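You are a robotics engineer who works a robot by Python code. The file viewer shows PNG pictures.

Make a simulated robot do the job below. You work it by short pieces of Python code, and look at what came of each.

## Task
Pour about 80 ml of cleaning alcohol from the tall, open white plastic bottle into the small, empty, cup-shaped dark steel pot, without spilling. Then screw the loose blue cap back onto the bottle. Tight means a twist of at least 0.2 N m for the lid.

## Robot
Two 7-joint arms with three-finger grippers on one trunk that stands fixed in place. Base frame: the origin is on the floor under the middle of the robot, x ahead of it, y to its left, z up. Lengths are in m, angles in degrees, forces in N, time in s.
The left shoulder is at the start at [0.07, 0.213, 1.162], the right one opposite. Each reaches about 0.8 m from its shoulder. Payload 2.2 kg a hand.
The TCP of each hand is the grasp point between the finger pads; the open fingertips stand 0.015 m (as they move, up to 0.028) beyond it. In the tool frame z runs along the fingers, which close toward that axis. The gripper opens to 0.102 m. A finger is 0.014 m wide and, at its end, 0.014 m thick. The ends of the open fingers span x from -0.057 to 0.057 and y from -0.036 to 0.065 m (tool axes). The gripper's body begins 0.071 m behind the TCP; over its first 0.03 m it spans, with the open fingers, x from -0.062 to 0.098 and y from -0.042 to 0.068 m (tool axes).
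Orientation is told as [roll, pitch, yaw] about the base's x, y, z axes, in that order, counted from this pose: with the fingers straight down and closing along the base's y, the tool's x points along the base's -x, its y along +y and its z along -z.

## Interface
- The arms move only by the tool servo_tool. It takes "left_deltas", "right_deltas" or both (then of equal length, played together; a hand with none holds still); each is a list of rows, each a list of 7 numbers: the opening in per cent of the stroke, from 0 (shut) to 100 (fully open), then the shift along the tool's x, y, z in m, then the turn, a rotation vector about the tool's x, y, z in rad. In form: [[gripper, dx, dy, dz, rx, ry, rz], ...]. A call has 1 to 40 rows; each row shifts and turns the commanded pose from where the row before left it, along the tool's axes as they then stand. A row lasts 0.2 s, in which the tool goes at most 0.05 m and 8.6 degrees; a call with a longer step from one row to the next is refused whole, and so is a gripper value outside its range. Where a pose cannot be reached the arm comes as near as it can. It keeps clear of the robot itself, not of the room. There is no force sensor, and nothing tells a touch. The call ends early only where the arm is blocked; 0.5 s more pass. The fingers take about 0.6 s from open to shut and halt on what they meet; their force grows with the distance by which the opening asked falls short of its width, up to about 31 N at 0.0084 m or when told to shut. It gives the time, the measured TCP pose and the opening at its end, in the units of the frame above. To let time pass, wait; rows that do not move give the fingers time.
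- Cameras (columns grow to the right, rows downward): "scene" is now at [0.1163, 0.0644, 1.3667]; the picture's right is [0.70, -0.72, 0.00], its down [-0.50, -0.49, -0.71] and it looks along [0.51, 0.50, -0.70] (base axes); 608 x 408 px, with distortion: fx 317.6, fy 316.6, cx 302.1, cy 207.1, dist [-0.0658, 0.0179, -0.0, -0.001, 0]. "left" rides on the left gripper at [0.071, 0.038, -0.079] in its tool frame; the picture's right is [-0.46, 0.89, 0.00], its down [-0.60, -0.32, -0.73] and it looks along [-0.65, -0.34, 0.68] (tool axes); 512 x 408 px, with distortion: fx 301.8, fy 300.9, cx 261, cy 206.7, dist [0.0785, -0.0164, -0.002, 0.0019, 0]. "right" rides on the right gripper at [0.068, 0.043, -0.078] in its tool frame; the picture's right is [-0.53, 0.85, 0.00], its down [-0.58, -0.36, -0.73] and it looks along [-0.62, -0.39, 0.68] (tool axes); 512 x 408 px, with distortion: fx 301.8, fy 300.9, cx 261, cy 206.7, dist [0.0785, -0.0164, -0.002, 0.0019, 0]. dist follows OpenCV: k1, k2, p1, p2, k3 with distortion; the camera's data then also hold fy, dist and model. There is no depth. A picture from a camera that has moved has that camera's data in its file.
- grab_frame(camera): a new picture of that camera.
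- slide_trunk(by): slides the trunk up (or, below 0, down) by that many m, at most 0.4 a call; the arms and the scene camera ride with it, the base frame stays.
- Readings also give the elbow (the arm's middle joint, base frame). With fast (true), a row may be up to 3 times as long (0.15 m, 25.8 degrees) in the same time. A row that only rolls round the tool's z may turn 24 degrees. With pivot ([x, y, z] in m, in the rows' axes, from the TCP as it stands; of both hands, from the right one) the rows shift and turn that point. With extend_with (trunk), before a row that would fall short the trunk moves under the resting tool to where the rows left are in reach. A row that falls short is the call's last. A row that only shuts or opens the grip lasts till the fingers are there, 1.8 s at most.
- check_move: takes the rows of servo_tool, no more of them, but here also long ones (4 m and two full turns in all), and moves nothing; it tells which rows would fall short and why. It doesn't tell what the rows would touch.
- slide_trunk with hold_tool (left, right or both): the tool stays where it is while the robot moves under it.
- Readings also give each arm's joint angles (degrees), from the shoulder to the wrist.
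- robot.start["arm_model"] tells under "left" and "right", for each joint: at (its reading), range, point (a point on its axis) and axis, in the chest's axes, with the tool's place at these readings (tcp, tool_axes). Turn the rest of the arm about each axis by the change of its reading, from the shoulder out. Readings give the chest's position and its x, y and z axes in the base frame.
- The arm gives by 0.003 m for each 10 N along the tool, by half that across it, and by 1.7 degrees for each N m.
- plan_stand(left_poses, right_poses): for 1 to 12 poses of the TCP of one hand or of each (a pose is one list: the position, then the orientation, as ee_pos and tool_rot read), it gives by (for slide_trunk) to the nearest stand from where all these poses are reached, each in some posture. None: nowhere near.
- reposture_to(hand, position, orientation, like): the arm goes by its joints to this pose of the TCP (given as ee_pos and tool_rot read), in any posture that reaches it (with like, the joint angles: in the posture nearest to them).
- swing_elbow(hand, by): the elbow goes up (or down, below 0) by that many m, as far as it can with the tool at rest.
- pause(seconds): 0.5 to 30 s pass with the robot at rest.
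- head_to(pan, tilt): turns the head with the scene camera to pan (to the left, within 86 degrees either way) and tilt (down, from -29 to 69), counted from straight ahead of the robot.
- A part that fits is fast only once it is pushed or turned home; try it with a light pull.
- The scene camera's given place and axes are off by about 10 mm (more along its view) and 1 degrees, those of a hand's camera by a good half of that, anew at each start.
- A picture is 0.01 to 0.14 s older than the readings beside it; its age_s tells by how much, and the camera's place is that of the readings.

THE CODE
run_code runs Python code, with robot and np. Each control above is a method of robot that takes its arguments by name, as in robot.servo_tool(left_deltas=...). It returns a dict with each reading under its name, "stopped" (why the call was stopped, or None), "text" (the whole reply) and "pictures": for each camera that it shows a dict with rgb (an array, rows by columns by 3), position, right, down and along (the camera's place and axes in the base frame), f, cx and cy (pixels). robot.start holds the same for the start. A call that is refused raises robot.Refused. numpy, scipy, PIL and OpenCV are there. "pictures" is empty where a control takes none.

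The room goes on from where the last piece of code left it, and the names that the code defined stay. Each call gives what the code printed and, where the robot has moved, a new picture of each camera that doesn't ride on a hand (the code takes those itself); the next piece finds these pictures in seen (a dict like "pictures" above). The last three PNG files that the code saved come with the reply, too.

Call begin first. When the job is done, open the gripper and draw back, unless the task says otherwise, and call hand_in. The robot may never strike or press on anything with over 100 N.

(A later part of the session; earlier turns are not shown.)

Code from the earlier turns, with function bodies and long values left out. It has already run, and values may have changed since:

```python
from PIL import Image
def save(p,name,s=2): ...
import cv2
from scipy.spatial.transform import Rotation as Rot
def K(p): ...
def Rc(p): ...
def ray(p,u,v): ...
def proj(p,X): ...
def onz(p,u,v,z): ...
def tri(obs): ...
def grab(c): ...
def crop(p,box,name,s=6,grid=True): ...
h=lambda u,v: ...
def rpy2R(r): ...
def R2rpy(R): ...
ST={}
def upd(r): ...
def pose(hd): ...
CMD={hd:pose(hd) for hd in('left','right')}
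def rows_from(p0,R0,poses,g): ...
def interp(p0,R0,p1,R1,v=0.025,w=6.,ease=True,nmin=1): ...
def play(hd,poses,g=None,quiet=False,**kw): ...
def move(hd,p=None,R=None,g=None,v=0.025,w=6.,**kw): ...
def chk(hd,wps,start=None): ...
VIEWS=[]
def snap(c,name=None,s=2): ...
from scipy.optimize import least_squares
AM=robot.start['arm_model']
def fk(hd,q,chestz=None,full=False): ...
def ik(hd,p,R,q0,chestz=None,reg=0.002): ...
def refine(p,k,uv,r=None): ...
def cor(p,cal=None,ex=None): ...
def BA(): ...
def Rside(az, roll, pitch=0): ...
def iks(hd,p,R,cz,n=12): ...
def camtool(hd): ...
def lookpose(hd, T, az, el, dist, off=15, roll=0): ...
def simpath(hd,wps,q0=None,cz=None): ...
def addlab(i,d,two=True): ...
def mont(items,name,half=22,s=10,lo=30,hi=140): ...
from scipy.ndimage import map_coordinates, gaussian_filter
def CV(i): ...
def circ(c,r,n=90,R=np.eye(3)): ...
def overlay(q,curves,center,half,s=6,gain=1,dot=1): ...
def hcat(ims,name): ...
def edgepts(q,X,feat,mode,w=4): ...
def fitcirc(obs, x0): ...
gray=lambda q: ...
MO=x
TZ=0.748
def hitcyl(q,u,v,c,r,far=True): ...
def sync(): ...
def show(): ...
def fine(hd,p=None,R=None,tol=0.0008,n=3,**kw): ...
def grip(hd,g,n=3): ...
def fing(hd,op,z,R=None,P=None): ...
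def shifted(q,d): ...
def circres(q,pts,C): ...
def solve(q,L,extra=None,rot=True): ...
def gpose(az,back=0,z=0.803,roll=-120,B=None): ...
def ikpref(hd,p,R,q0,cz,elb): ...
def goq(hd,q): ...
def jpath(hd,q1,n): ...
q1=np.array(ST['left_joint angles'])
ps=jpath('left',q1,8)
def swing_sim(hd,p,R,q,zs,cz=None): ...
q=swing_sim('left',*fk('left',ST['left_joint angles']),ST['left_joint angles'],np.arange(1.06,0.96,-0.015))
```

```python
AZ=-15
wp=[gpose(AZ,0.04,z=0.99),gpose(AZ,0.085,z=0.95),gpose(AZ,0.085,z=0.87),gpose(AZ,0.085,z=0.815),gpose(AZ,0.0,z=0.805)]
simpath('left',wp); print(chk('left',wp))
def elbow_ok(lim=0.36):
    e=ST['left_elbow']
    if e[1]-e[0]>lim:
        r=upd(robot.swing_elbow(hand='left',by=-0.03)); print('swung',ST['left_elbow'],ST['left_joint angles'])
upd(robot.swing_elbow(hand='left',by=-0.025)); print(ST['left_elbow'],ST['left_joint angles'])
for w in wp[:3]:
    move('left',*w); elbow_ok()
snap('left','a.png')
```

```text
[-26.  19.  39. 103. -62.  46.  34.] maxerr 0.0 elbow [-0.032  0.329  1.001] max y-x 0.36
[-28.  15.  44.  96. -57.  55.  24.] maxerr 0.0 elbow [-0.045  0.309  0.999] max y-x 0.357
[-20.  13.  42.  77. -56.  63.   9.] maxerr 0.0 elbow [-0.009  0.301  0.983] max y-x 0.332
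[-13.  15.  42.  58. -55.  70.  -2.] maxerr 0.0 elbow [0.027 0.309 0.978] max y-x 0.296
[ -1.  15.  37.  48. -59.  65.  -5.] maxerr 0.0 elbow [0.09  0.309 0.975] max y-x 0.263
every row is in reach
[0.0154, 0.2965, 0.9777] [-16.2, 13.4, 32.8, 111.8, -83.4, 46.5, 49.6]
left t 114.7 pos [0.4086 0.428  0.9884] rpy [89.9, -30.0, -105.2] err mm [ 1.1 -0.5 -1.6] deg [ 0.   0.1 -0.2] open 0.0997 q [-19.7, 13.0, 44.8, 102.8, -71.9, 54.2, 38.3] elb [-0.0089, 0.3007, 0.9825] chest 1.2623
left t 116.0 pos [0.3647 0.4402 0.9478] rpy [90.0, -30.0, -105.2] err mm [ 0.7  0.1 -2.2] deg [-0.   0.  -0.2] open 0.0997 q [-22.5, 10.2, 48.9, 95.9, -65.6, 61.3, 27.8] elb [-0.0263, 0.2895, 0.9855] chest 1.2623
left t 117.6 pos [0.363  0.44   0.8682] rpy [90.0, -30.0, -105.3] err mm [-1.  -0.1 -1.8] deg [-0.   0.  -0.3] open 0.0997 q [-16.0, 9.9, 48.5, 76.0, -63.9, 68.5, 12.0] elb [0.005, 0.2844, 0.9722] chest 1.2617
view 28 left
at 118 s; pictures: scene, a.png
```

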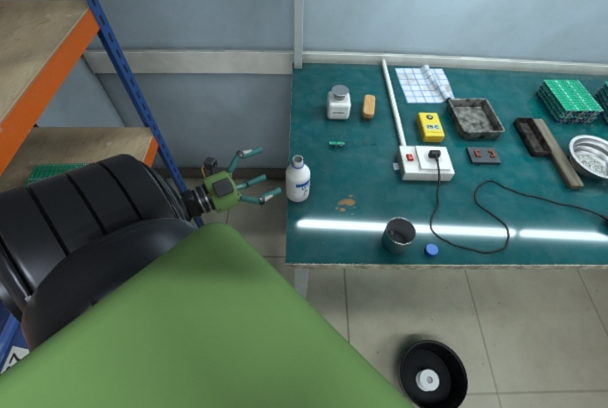

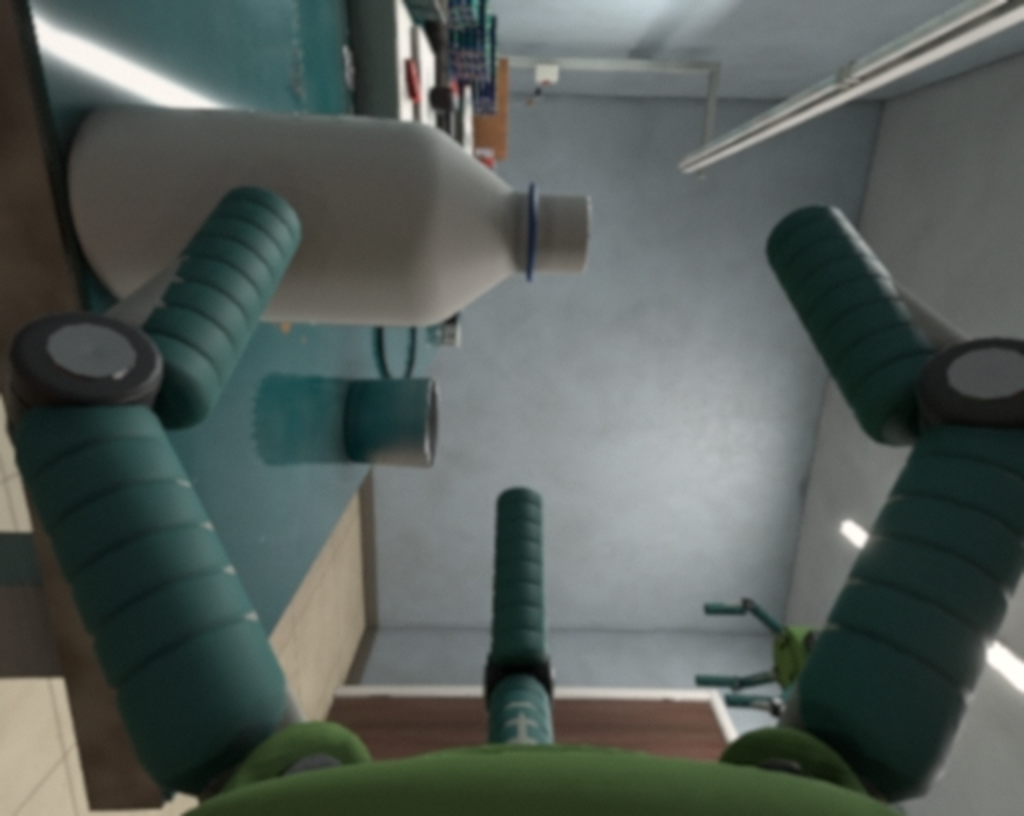

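```python
move('left',*gpose(AZ,0.085,z=0.82)); snap('left','a.png')
def silh(q,c,prof):
    # silhouette points (two sides) of a body of revolution about a vertical axis at c
    o=q['position']; out=[[],[]]
    for z,r in prof:
        d=o[:2]-c[:2]; D=np.linalg.norm(d); a=np.arctan2(d[1],d[0]); b=np.arccos(r/D)
        for k,s in enumerate((1,-1)): out[k].append([c[0]+r*np.cos(a+s*b),c[1]+r*np.sin(a+s*b),c[2]+z])
    return np.array(out)
q=cor(VIEWS[28]); img=q['rgb'].astype(float)
c=np.array([MO[0],MO[1],TZ])
res=[]
for z in np.arange(0.004,0.137,0.003):
    row=[]
    rr=np.arange(0.008,0.040,0.0001); S=silh(q,c,[(z,r) for r in rr])
    for k in(0,1):
        P=proj(q,S[k]); pr=np.array([map_coordinates(img[...,ch],[P[:,1],P[:,0]],order=1,mode='nearest') for ch in range(3)])
        from scipy.ndimage import gaussian_filter1d as g1
        g=np.linalg.norm(g1(pr,5,axis=1,order=1),axis=0)
        r0=np.interp(z,[0,0.088,0.115,0.14],[0.03,0.03,0.0125,0.0125]); g=g*(np.abs(rr-r0)<0.006)
        row.append(rr[np.argmax(g)])
    res.append((z,*row)); print(round(z,3),np.round(np.array(row)*1000,1),round((row[0]+row[1])*500,1))
crop(VIEWS[28],(20,40,310,175),'b.png',5)
```

```text
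left t 118.7 pos [0.3647 0.4382 0.8193] rpy [90.1, -30.0, -105.4] err mm [ 0.7 -1.9 -0.7] deg [-0.  -0.1 -0.3] open 0.0997 q [-10.9, 12.1, 47.7, 59.5, -62.3, 73.1, 0.9] elb [0.0328, 0.2968, 0.9716] chest 1.2617
view 29 left
0.004 [33.2 35.5] 34.3
0.007 [35.1 34.4] 34.7
0.01 [27.3 33.2] 30.2
0.013 [36.  31.9] 33.9
0.016 [27.  29.3] 28.1
0.019 [27.7 29. ] 28.3
0.022 [29.  28.8] 28.9
0.025 [30.7 28.7] 29.7
0.028 [33.  28.8] 30.9
0.031 [24.1 28.9] 26.5
0.034 [26.4 29. ] 27.7
0.037 [25.7 29. ] 27.3
0.04 [30.7 29. ] 29.8
0.043 [30.6 29. ] 29.8
0.046 [30.5 28.9] 29.7
0.049 [33.4 27.5] 30.4
0.052 [30.5 27.3] 28.9
0.055 [30.5 29.3] 29.9
0.058 [30.7 29.9] 30.3
0.061 [30.4 29.2] 29.8
0.064 [30.5 29.3] 29.9
0.067 [30.4 29.3] 29.8
0.07 [30.4 29.6] 30.0
0.073 [30.4 29.5] 29.9
0.076 [30.7 29.6] 30.1
0.079 [30.5 29.4] 29.9
0.082 [30.3 29.3] 29.8
0.085 [30.4 29.3] 29.8
0.088 [30.6 28.7] 29.6
0.091 [30.4 29.3] 29.8
0.094 [29.9 27.9] 28.9
0.097 [28.6 27.3] 27.9
0.1 [27.1 25.6] 26.3
0.103 [24.9 23.5] 24.2
0.106 [22.5 20.7] 21.6
0.109 [20.3 18.8] 19.5
0.112 [18.3 17. ] 17.6
0.115 [16.1 14.7] 15.4
0.118 [ 9.  10.6] 9.8
0.121 [12.3 10.6] 11.4
0.124 [15.2 13.4] 14.3
0.127 [11.9 10.2] 11.0
0.13 [11.6 10.2] 10.9
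0.133 [11.7 10.1] 10.9
0.136 [11.5 10.1] 10.8
at 119 s; pictures: scene, a.png, b.png
```

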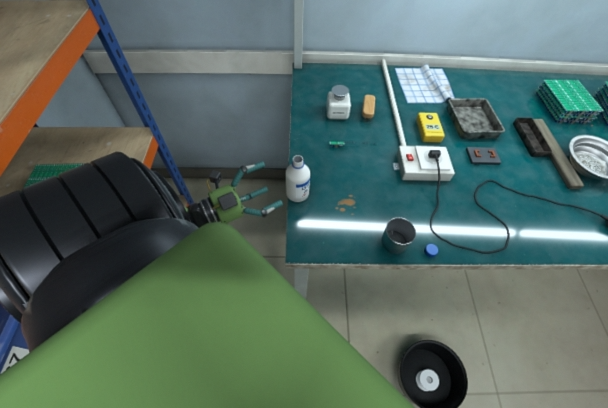

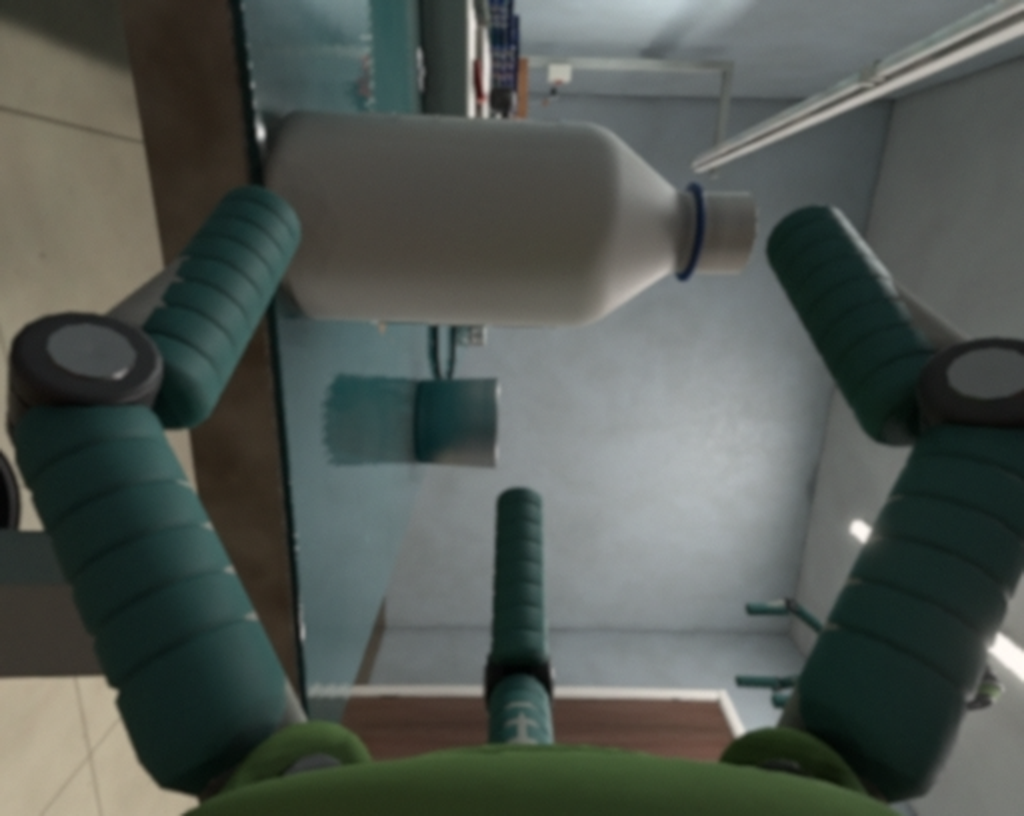

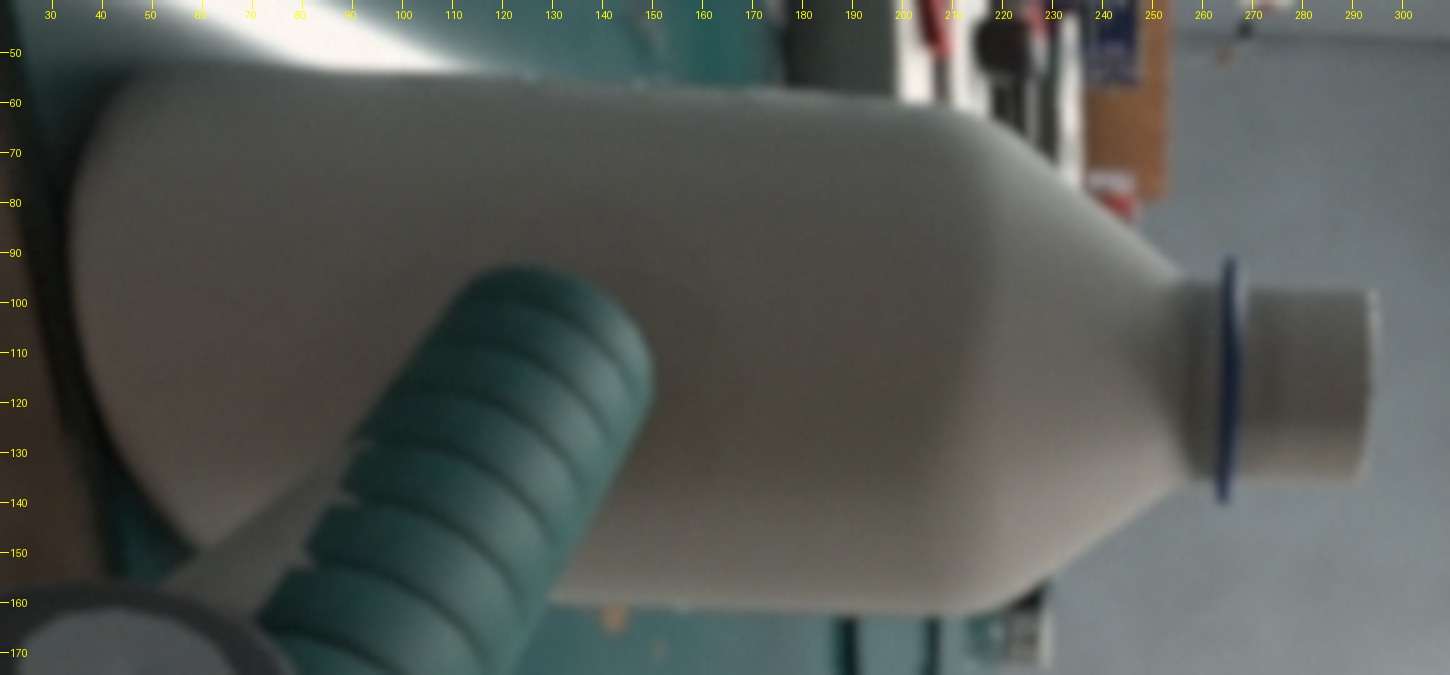

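```python
def gp(back,z,lat=0.0142,B=None):
    p,R=gpose(AZ,back,z,B=B); a=np.radians(AZ); return p+np.array([-np.sin(a),np.cos(a),0])*(lat-0.0125),R
fine('left',*gp(0.045,0.815),n=1); snap('left','a.png')
from scipy.ndimage import gaussian_filter1d as g1
def edge_along(q,X):
    P=proj(q,X); img=q['rgb'].astype(float); pr=np.array([map_coordinates(img[...,ch],[P[:,1],P[:,0]],order=1,mode='nearest') for ch in range(3)])
    g=np.linalg.norm(g1(pr,5,axis=1,order=1),axis=0); k=np.argmax(g[5:-5])+5; return P[k],g[k]
def bottle_edges(q,c,zs,r0=0.03):
    out=[]
    for z in zs:
        S=silh(q,c,[(z,r) for r in np.arange(r0-.004,r0+.004,0.0001)])
        for k in(0,1): out.append(edge_along(q,S[k])[0])
    return out
obs=[(cor(VIEWS[i]),bottle_edges(cor(VIEWS[i]),c,np.arange(0.04,0.088,0.003))) for i in(28,29,30)]
def f(x,obs):
    r=[]
    for q,pts in obs:
        for u,v in pts:
            o,d=ray(q,u,v); n=np.array([-d[1],d[0]])/np.hypot(d[0],d[1]); r.append(abs((x[:2]-o[:2])@n)-x[2])
    return np.array(r)*1000
s=least_squares(f,[*c[:2],0.03],args=(obs,),loss='soft_l1',f_scale=.2,x_scale=.001); print(s.x.round(4),np.median(abs(s.fun)))
for o in obs: print(least_squares(lambda x:f([*x,0.0298],[o]),c[:2],loss='soft_l1',f_scale=.2,x_scale=.001).x.round(4))
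obs0=[(CV(i),bottle_edges(CV(i),c,np.arange(0.03,0.085,0.003))) for i in(1,5,10,11)]
s0=least_squares(f,[*c[:2],0.03],args=(obs0,),loss='soft_l1',f_scale=.2,x_scale=.001); print('from above',s0.x.round(4),np.median(abs(s0.fun)))
cc=np.array([*s.x[:2],TZ])
hcat([overlay(cor(VIEWS[29]),[circ(cc+[0,0,z],r,40) for z,r in[(0,0.027),(0.092,0.0298),(0.138,0.011)]],cc+[0,0,.07],150,4,1.8)],'b.png')
```

```text
left t 120.5 pos [0.4024 0.4299 0.8162] err mm [-0.7 -1.5  1.2] deg [0.  0.2 0.1] open 0.0997 q [-6.4, 12.3, 44.9, 57.1, -63.7, 69.5, 0.1] elb [0.0587, 0.297, 0.9716]
view 30 left
[0.4391 0.4085 0.0291] 0.6823800354217469
[0.442 0.406]
[0.4398 0.4062]
[0.4415 0.4057]
from above [0.4425 0.406  0.0302] 0.3945605423185481
at 120 s; pictures: scene, a.png, b.png
```

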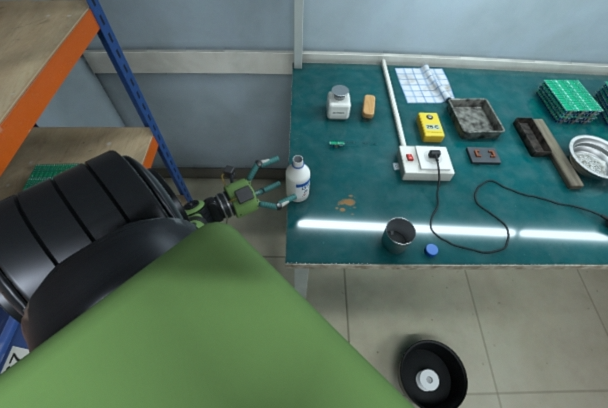

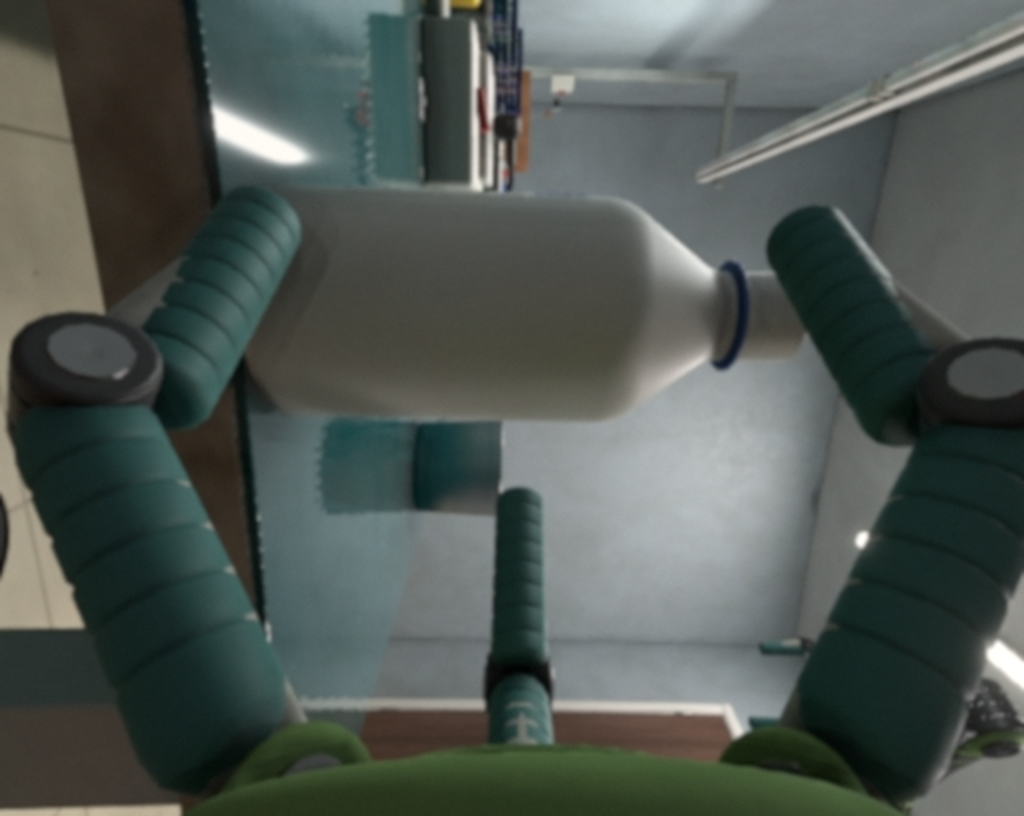

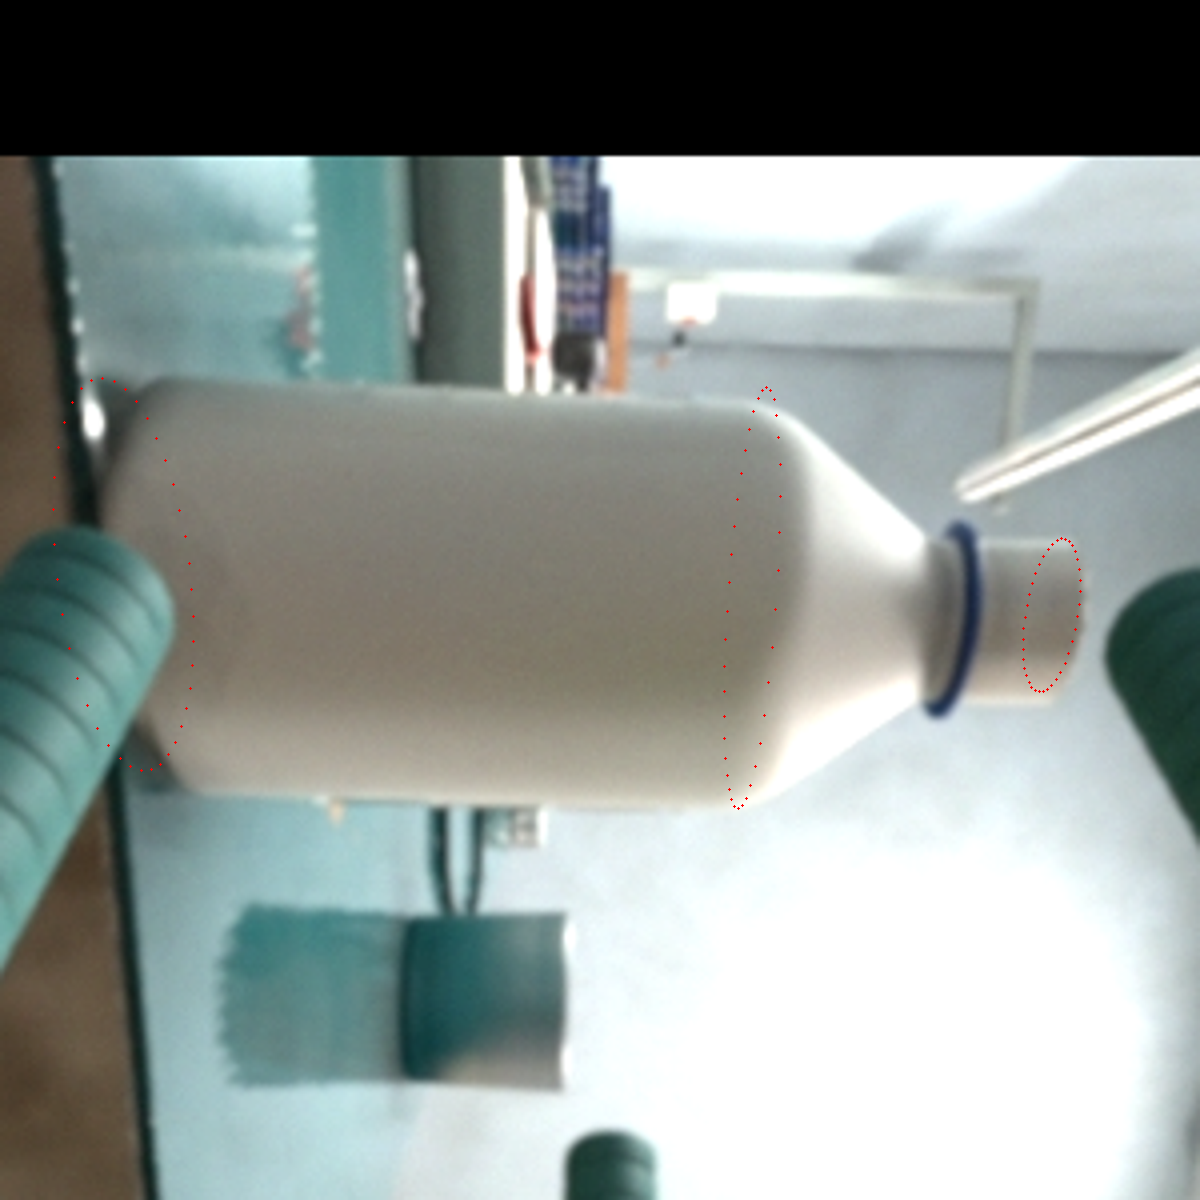

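```python
BH=np.array([0.442,0.405])
fine('left',*gp(0.035,0.8125,B=BH),n=1,v=0.006)
move('left',*gp(0.015,0.8125,B=BH),v=0.006); snap('left','a.png')
move('left',*gp(0.0,0.812,B=BH),v=0.005); snap('left','b.png')
p=snap('scene'); crop(p,(200,110,360,230),'c.png',6)
```

```text
left t 122.1 pos [0.4127 0.426  0.8124] err mm [ 0.8 -1.8 -0.1] deg [0.  0.1 0.1] open 0.0997 q [-4.7, 12.4, 44.2, 55.3, -64.0, 68.9, -1.0] elb [0.0668, 0.2942, 0.9721]
left t 123.5 pos [0.4306 0.4204 0.8123] rpy [89.8, -30.0, -104.8] err mm [-0.6 -2.2 -0.2] deg [0.  0.2 0.1] open 0.0997 q [-2.4, 12.5, 42.9, 53.9, -64.6, 67.4, -1.4] elb [0.0775, 0.2955, 0.973] chest 1.2617
view 31 left
left t 124.8 pos [0.4444 0.4178 0.8116] rpy [89.8, -30.0, -104.7] err mm [-1.3 -0.9 -0.4] deg [0.  0.2 0.2] open 0.0997 q [-0.3, 12.7, 41.9, 52.0, -64.9, 66.5, -2.1] elb [0.0881, 0.3, 0.9723] chest 1.2617
view 32 left
view 33 scene
at 125 s; pictures: scene, a.png, b.png, c.png
```

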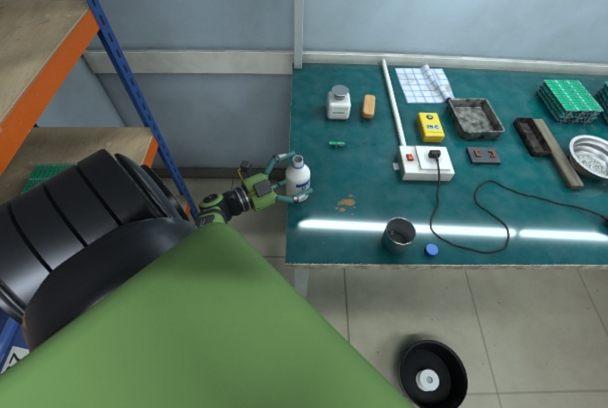

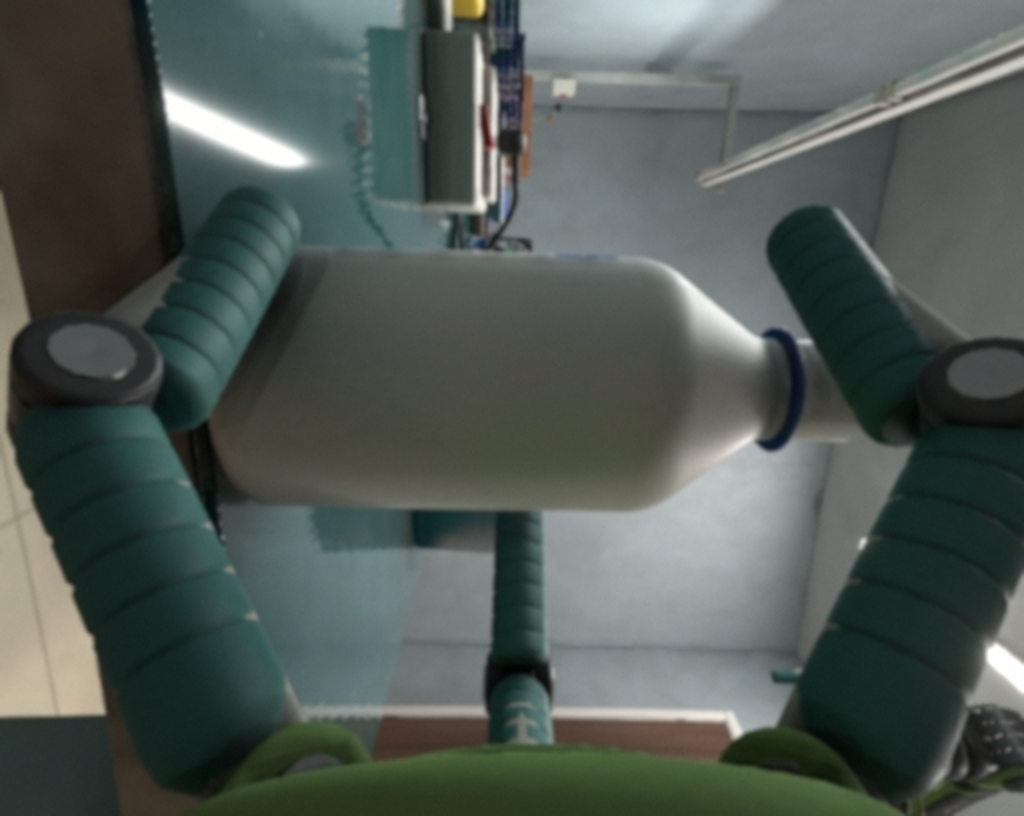

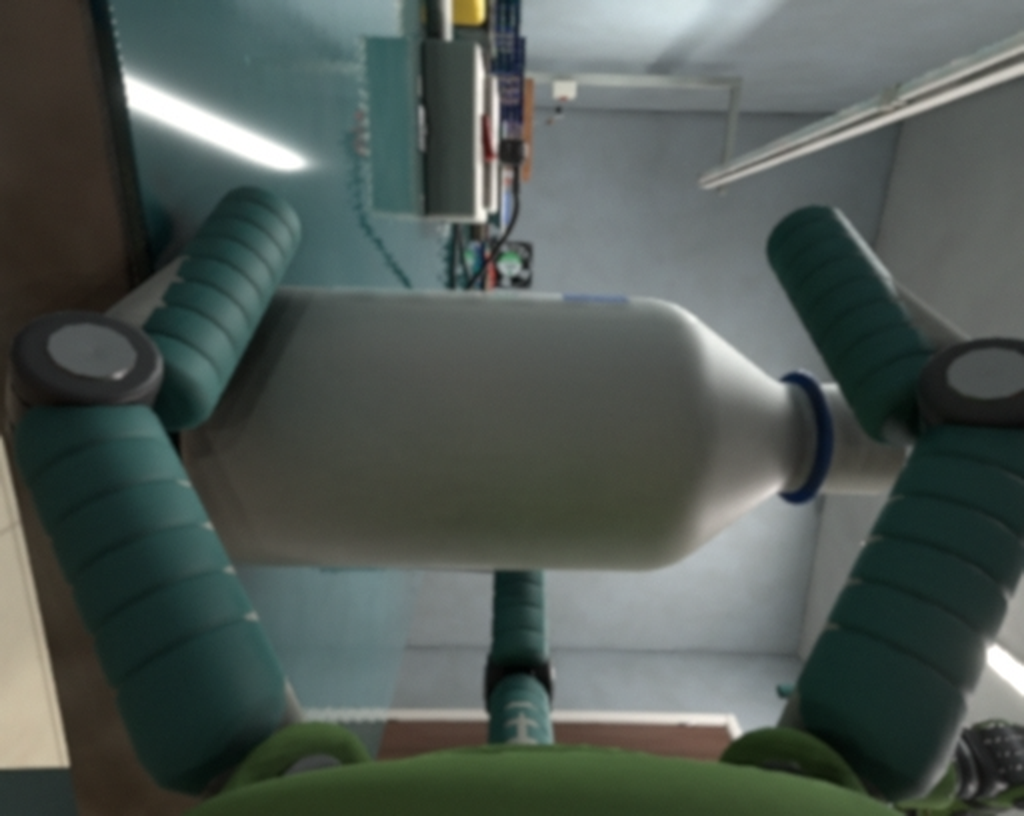

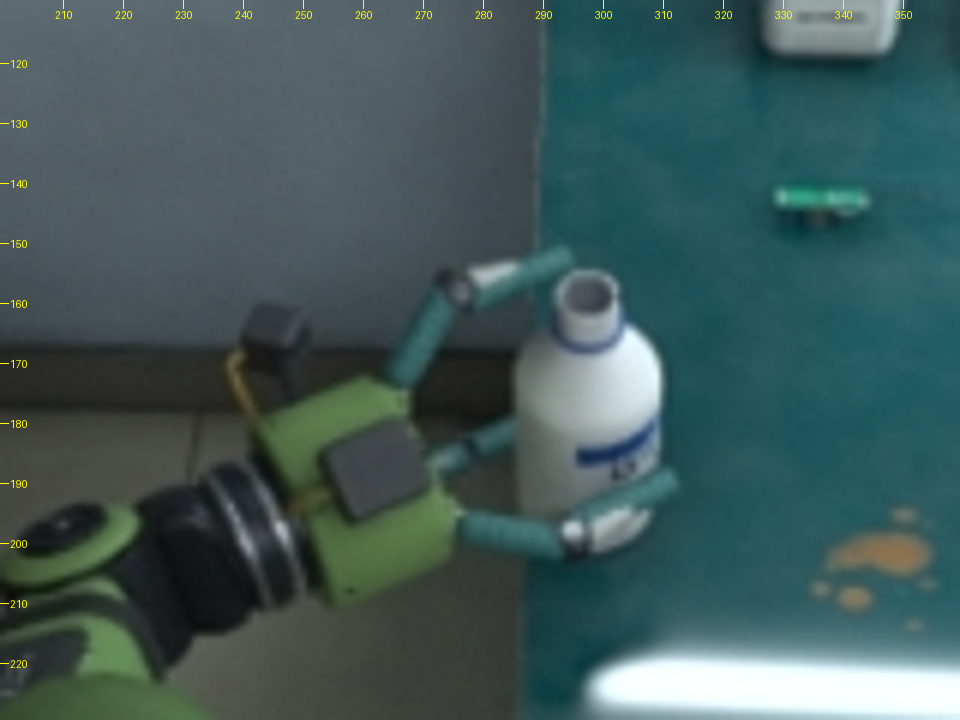

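```python
def fitc(i,c0,r=0.0302,zs=np.arange(0.03,0.086,0.003)):
    q=cor(VIEWS[i]); x=np.array(c0[:2])
    for _ in range(2):
        o=(q,bottle_edges(q,np.array([*x,0.7505]),zs))
        x=least_squares(lambda x:f([*x,r],[o]),x,loss='soft_l1',f_scale=.2,x_scale=.001).x
    P,R=VIEWS[i]['tool']; d=x-P[:2]; a=np.radians(AZ)
    print(i,x.round(4),'ahead',round(d@[np.cos(a),np.sin(a)],4),'right',round(d@[np.sin(a),-np.cos(a)],4)); return x
for i in(30,31,32): x=fitc(i,BH)
```

```text
30 [0.4418 0.4056] ahead 0.0443 right 0.0133
31 [0.4442 0.4039] ahead 0.0174 right 0.0124
32 [0.4446 0.4023] ahead 0.0042 right 0.0149
at 125 s; pictures: none, as the robot has not moved
```

```python
BH=np.array([0.4432,0.4042])
p0,R0_=CMD['left']; p1,R1=gp(-0.001,0.8082,lat=0.0135,B=BH)
play('left',[(p0,R0_),(p0,R0_),((p0+p1)/2,R1),(p1,R1)],[96,92,92,92])
snap('left','a.png'); fitc(len(VIEWS)-1,BH)
p2,R1=gp(-0.001,0.8050,lat=0.0128,B=BH)
play('left',[(p1,R1),(p1,R1),((p2+p1)/2,R1),(p2,R1)],[87.5,87.5,87.5,87.5])
snap('left','b.png'); fitc(len(VIEWS)-1,BH)
```

```text
left t 126.3 pos [0.4477 0.4164 0.8075] rpy [89.9, -30.0, -104.8] err mm [ 0.  -0.6 -0.7] deg [0.  0.1 0.1] open 0.0914 q [0.7, 12.9, 41.7, 50.0, -64.8, 66.8, -3.4] elb [0.0912, 0.298, 0.9725] chest 1.2617
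view 34 left
34 [0.4439 0.4037] ahead -0.0004 right 0.0132
left t 127.7 pos [0.4468 0.4164 0.8046] rpy [89.9, -30.0, -104.8] err mm [-0.7  0.1 -0.4] deg [0.  0.1 0.1] open 0.0865 q [1.1, 13.1, 41.8, 48.7, -64.7, 67.2, -4.2] elb [0.0971, 0.2976, 0.972] chest 1.2617
view 35 left
35 [0.4438 0.4018] ahead 0.0009 right 0.0149
at 128 s; pictures: scene, a.png, b.png
```

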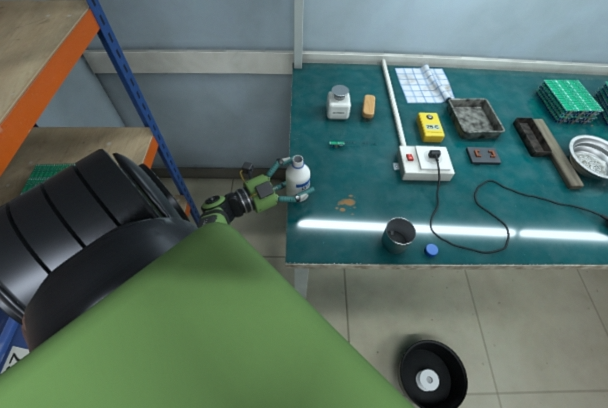

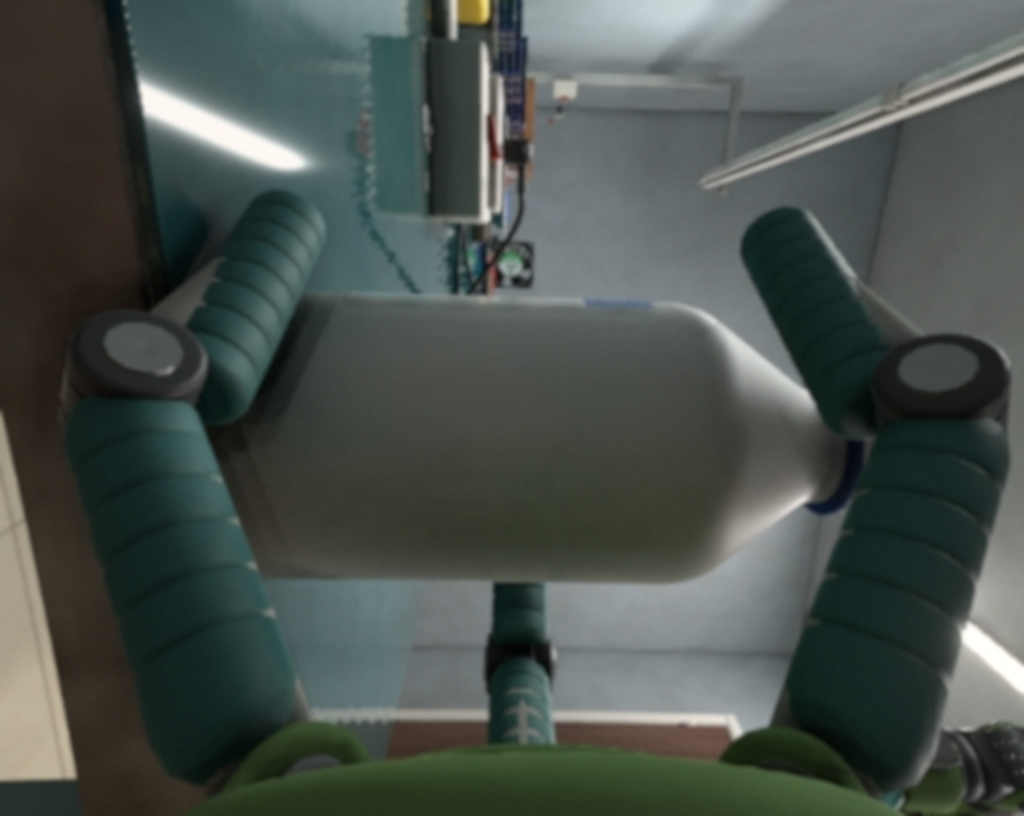

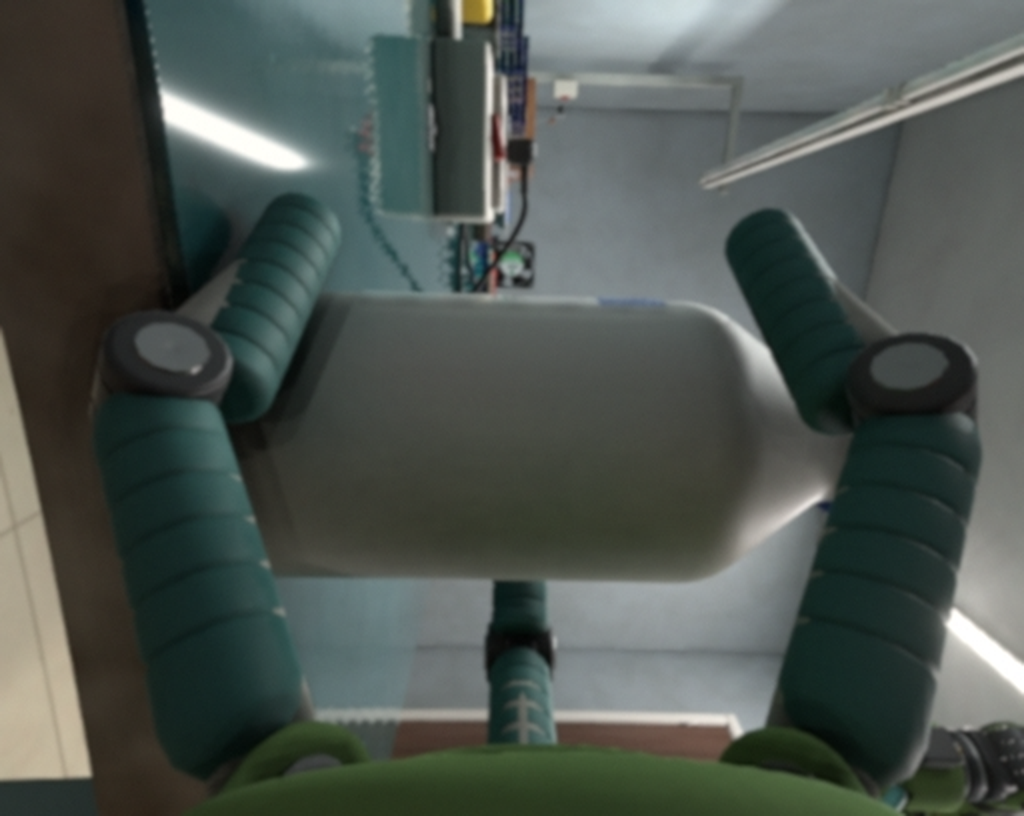

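```python
move('left',CMD['left'][0]-[0,0,0.002])
grip('left',83.5,3); snap('left','a.png')
grip('left',79,3)
grip('left',73,3); snap('left','b.png')
GRASP=pose('left'); GRASPC=CMD['left']
p=snap('scene'); crop(p,(200,110,360,230),'c.png',6)
```

```text
left t 128.2 pos [0.4478 0.4172 0.8034] rpy [89.9, -30.0, -104.8] err mm [0.3 0.9 0.4] deg [0.  0.1 0.1] open 0.0865 q [1.4, 13.3, 41.8, 47.7, -64.5, 67.5, -4.8] elb [0.0975, 0.2994, 0.9739] chest 1.2617
left grip 83.5 opening 0.0836 pos [0.4478, 0.4171, 0.8034] [89.9, -30.0, -104.8]
view 36 left
left grip 79 opening 0.0796 pos [0.4478, 0.4171, 0.8034] [89.9, -30.0, -104.8]
left grip 73 opening 0.0786 pos [0.4475, 0.4172, 0.8033] [90.4, -30.1, -105.1]
view 37 left
view 38 scene
at 136 s; pictures: scene, a.png, b.png, c.png
```

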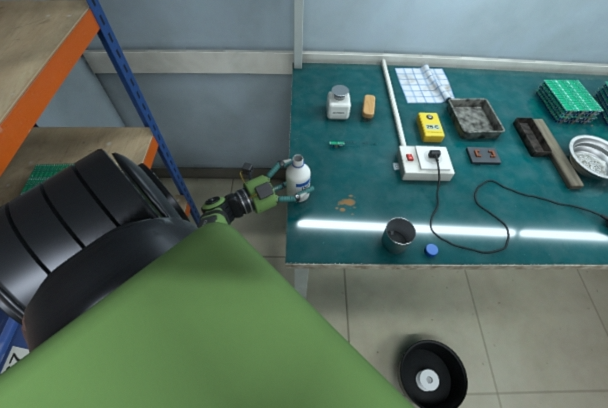

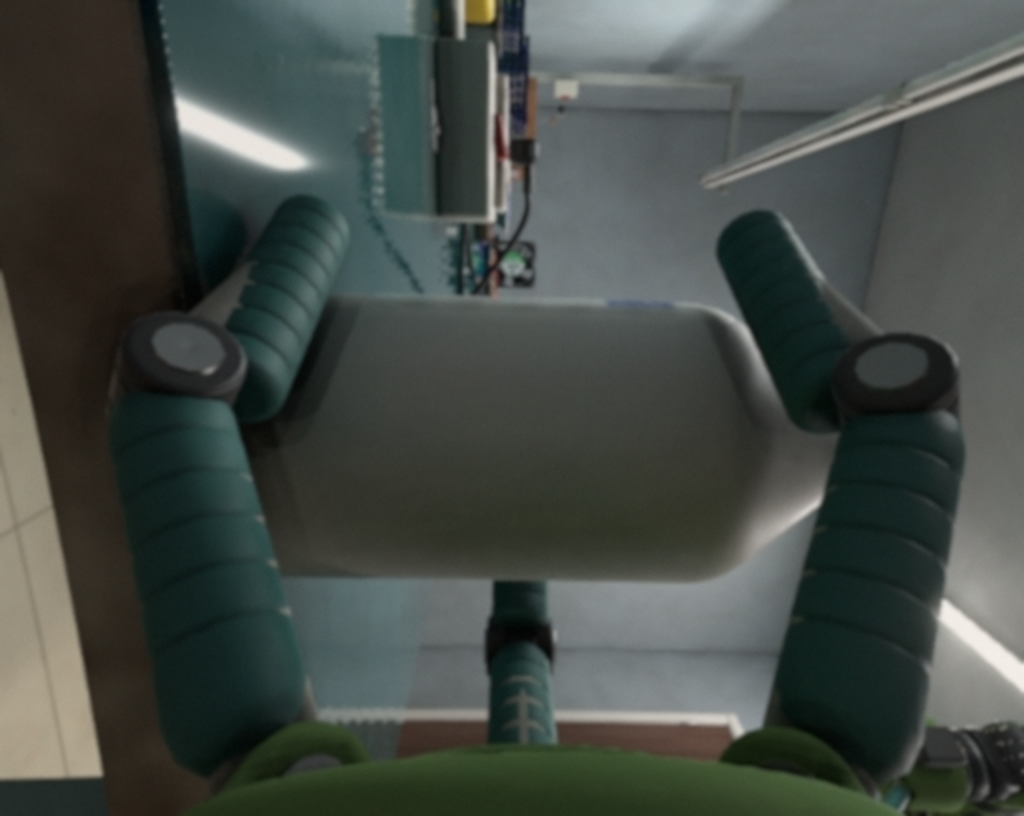

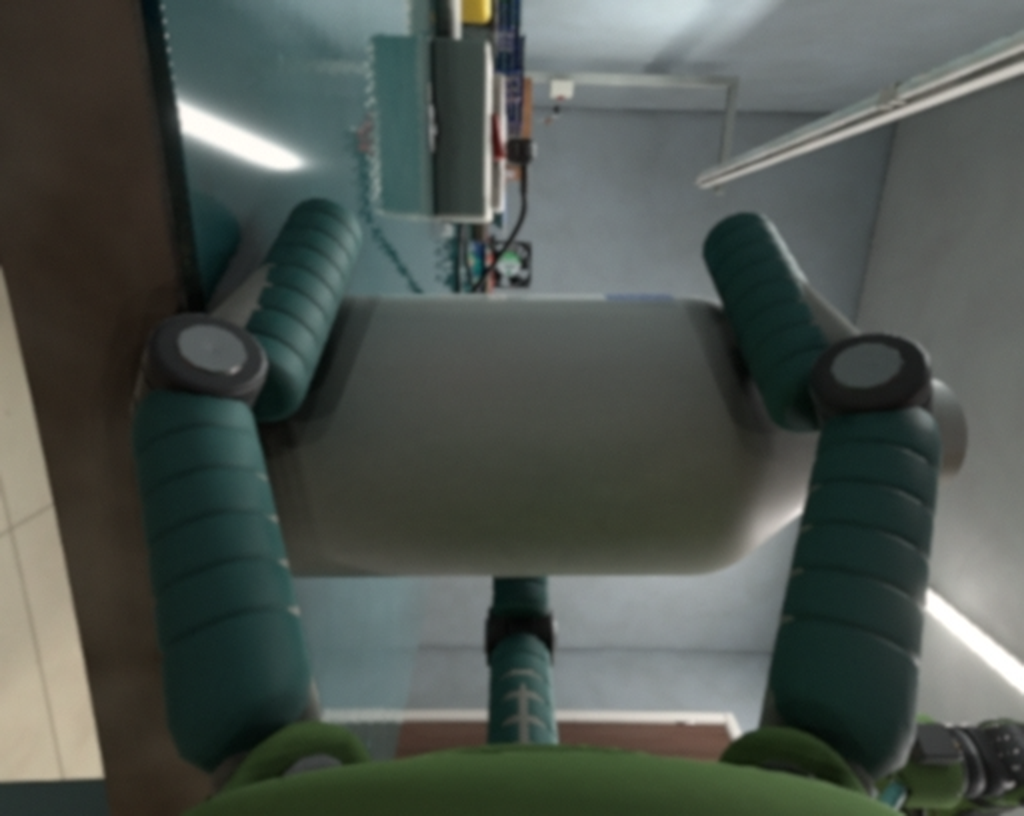

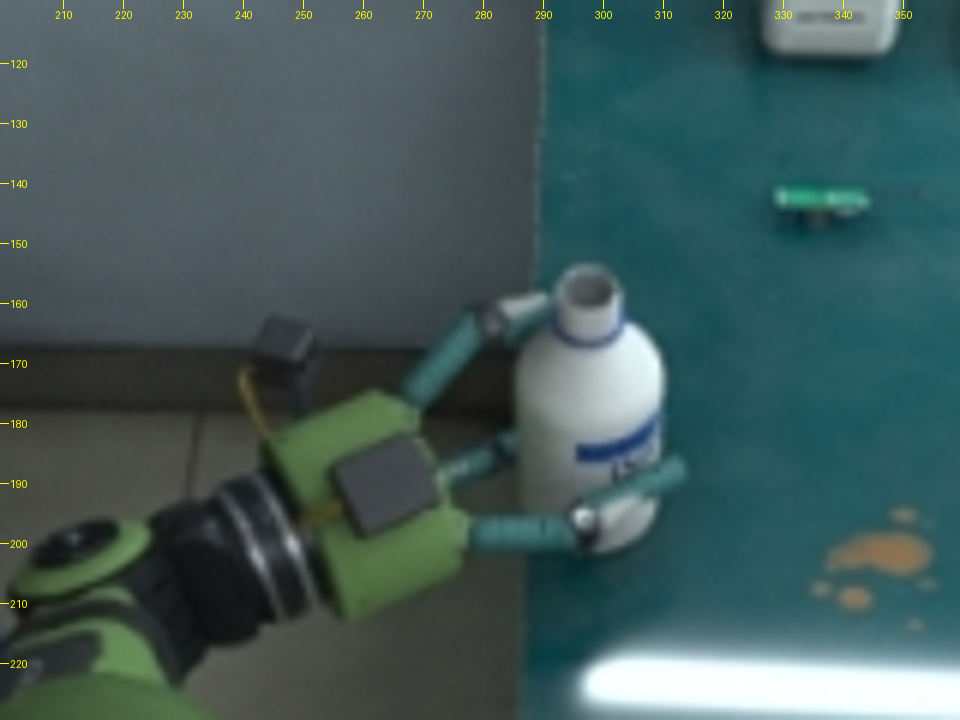

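```python
grip('left',69,2); pA=snap('left')
move('left',CMD['left'][0]+[0,0,0.015],v=0.004); pB=snap('left','a.png')
upd(robot.pause(seconds=2)); pC=snap('left'); print(ST['left_opening'])
def marks(p):
    g=gray(p); out=[]
    for u in(200,260,330):
        pr=g1(g[:,u-3:u+4].mean(1),1,order=1); out+= [135+np.argmax(np.abs(pr[135:165])),275+np.argmax(np.abs(pr[275:300]))]
    pr=g1(g[205:220].mean(0),1,order=1); out.append(474+np.argmax(np.abs(pr[474:495])))
    return [int(x) for x in out]
for p in(pA,pB,pC): print(marks(p))
p=snap('scene'); crop(p,(200,110,360,230),'c.png',6)
```

```text
left grip 69 opening 0.0779 pos [0.4476, 0.4176, 0.8034] [90.2, -30.3, -105.0]
view 39 left
left t 140.5 pos [0.449  0.4145 0.817 ] rpy [90.0, -30.4, -104.7] err mm [ 1.5 -1.8 -1. ] deg [-0.4  0.1  0.3] open 0.0797 q [-0.2, 11.5, 43.0, 54.2, -66.9, 66.2, 0.0] elb [0.0907, 0.294, 0.9726] chest 1.2628
view 40 left
view 41 left
0.0759
[148, 287, 144, 288, 146, 286, 485]
[154, 292, 143, 292, 160, 286, 474]
[151, 290, 143, 289, 154, 282, 491]
view 42 scene
at 144 s; pictures: scene, a.png, c.png
```

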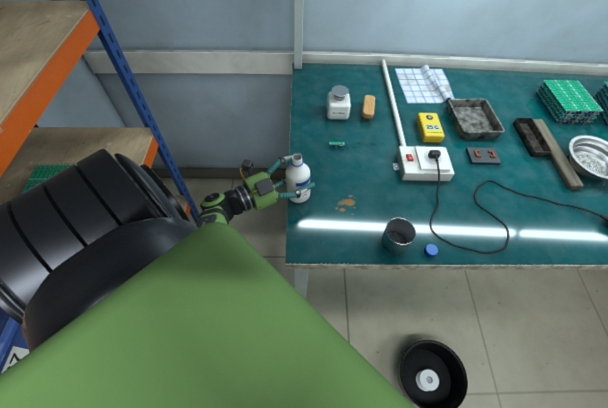

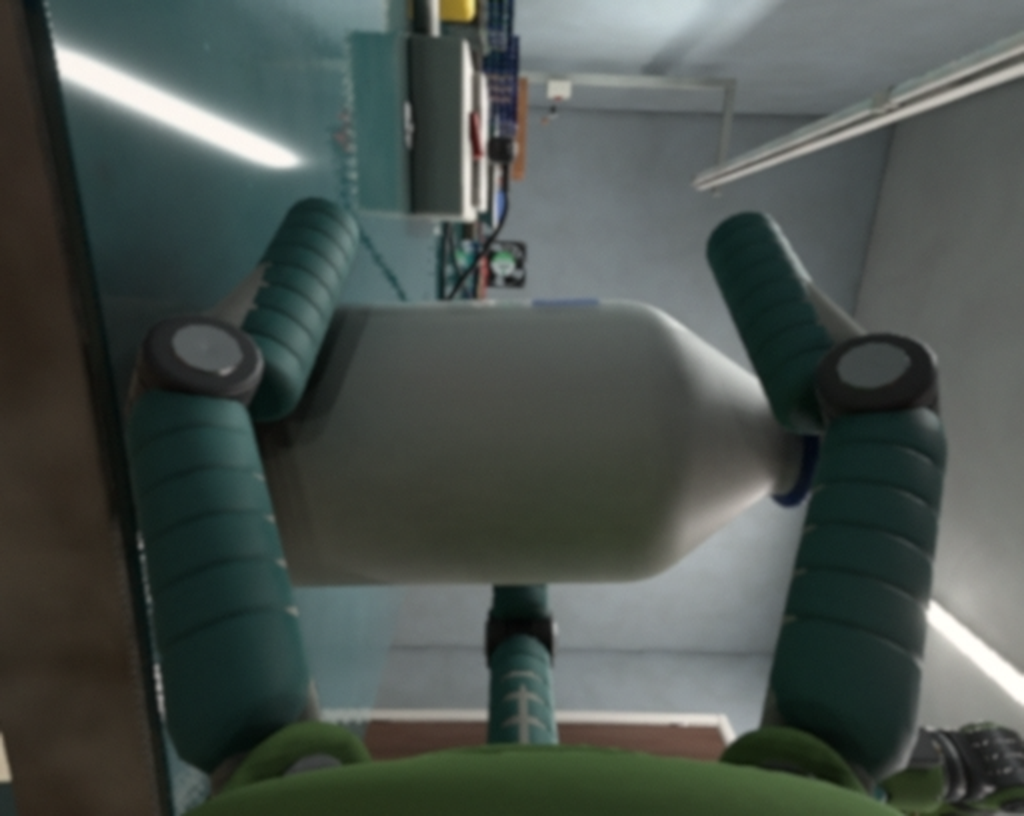

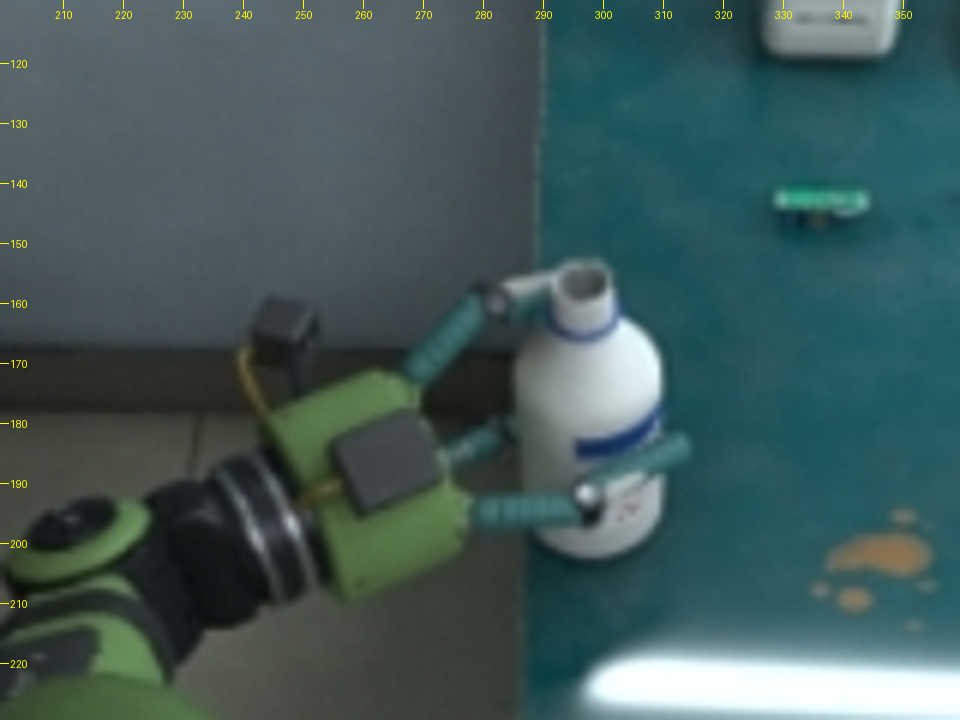

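```python
p=snap('left','a.png'); print(ST['clock'])
ims=[]
for i in(37,39,40,41):
    a=np.clip(VIEWS[i]['rgb'][80:330].astype(float)*1.7,0,255).astype(np.uint8); ims.append(cv2.resize(a,None,fx=1.5,fy=1.5,interpolation=cv2.INTER_CUBIC))
Image.fromarray(np.vstack([np.hstack(ims[:2]),np.hstack(ims[2:])])).save('b.png')
```

```text
view 43 left
143.2
at 146 s; pictures: a.png, b.png
```

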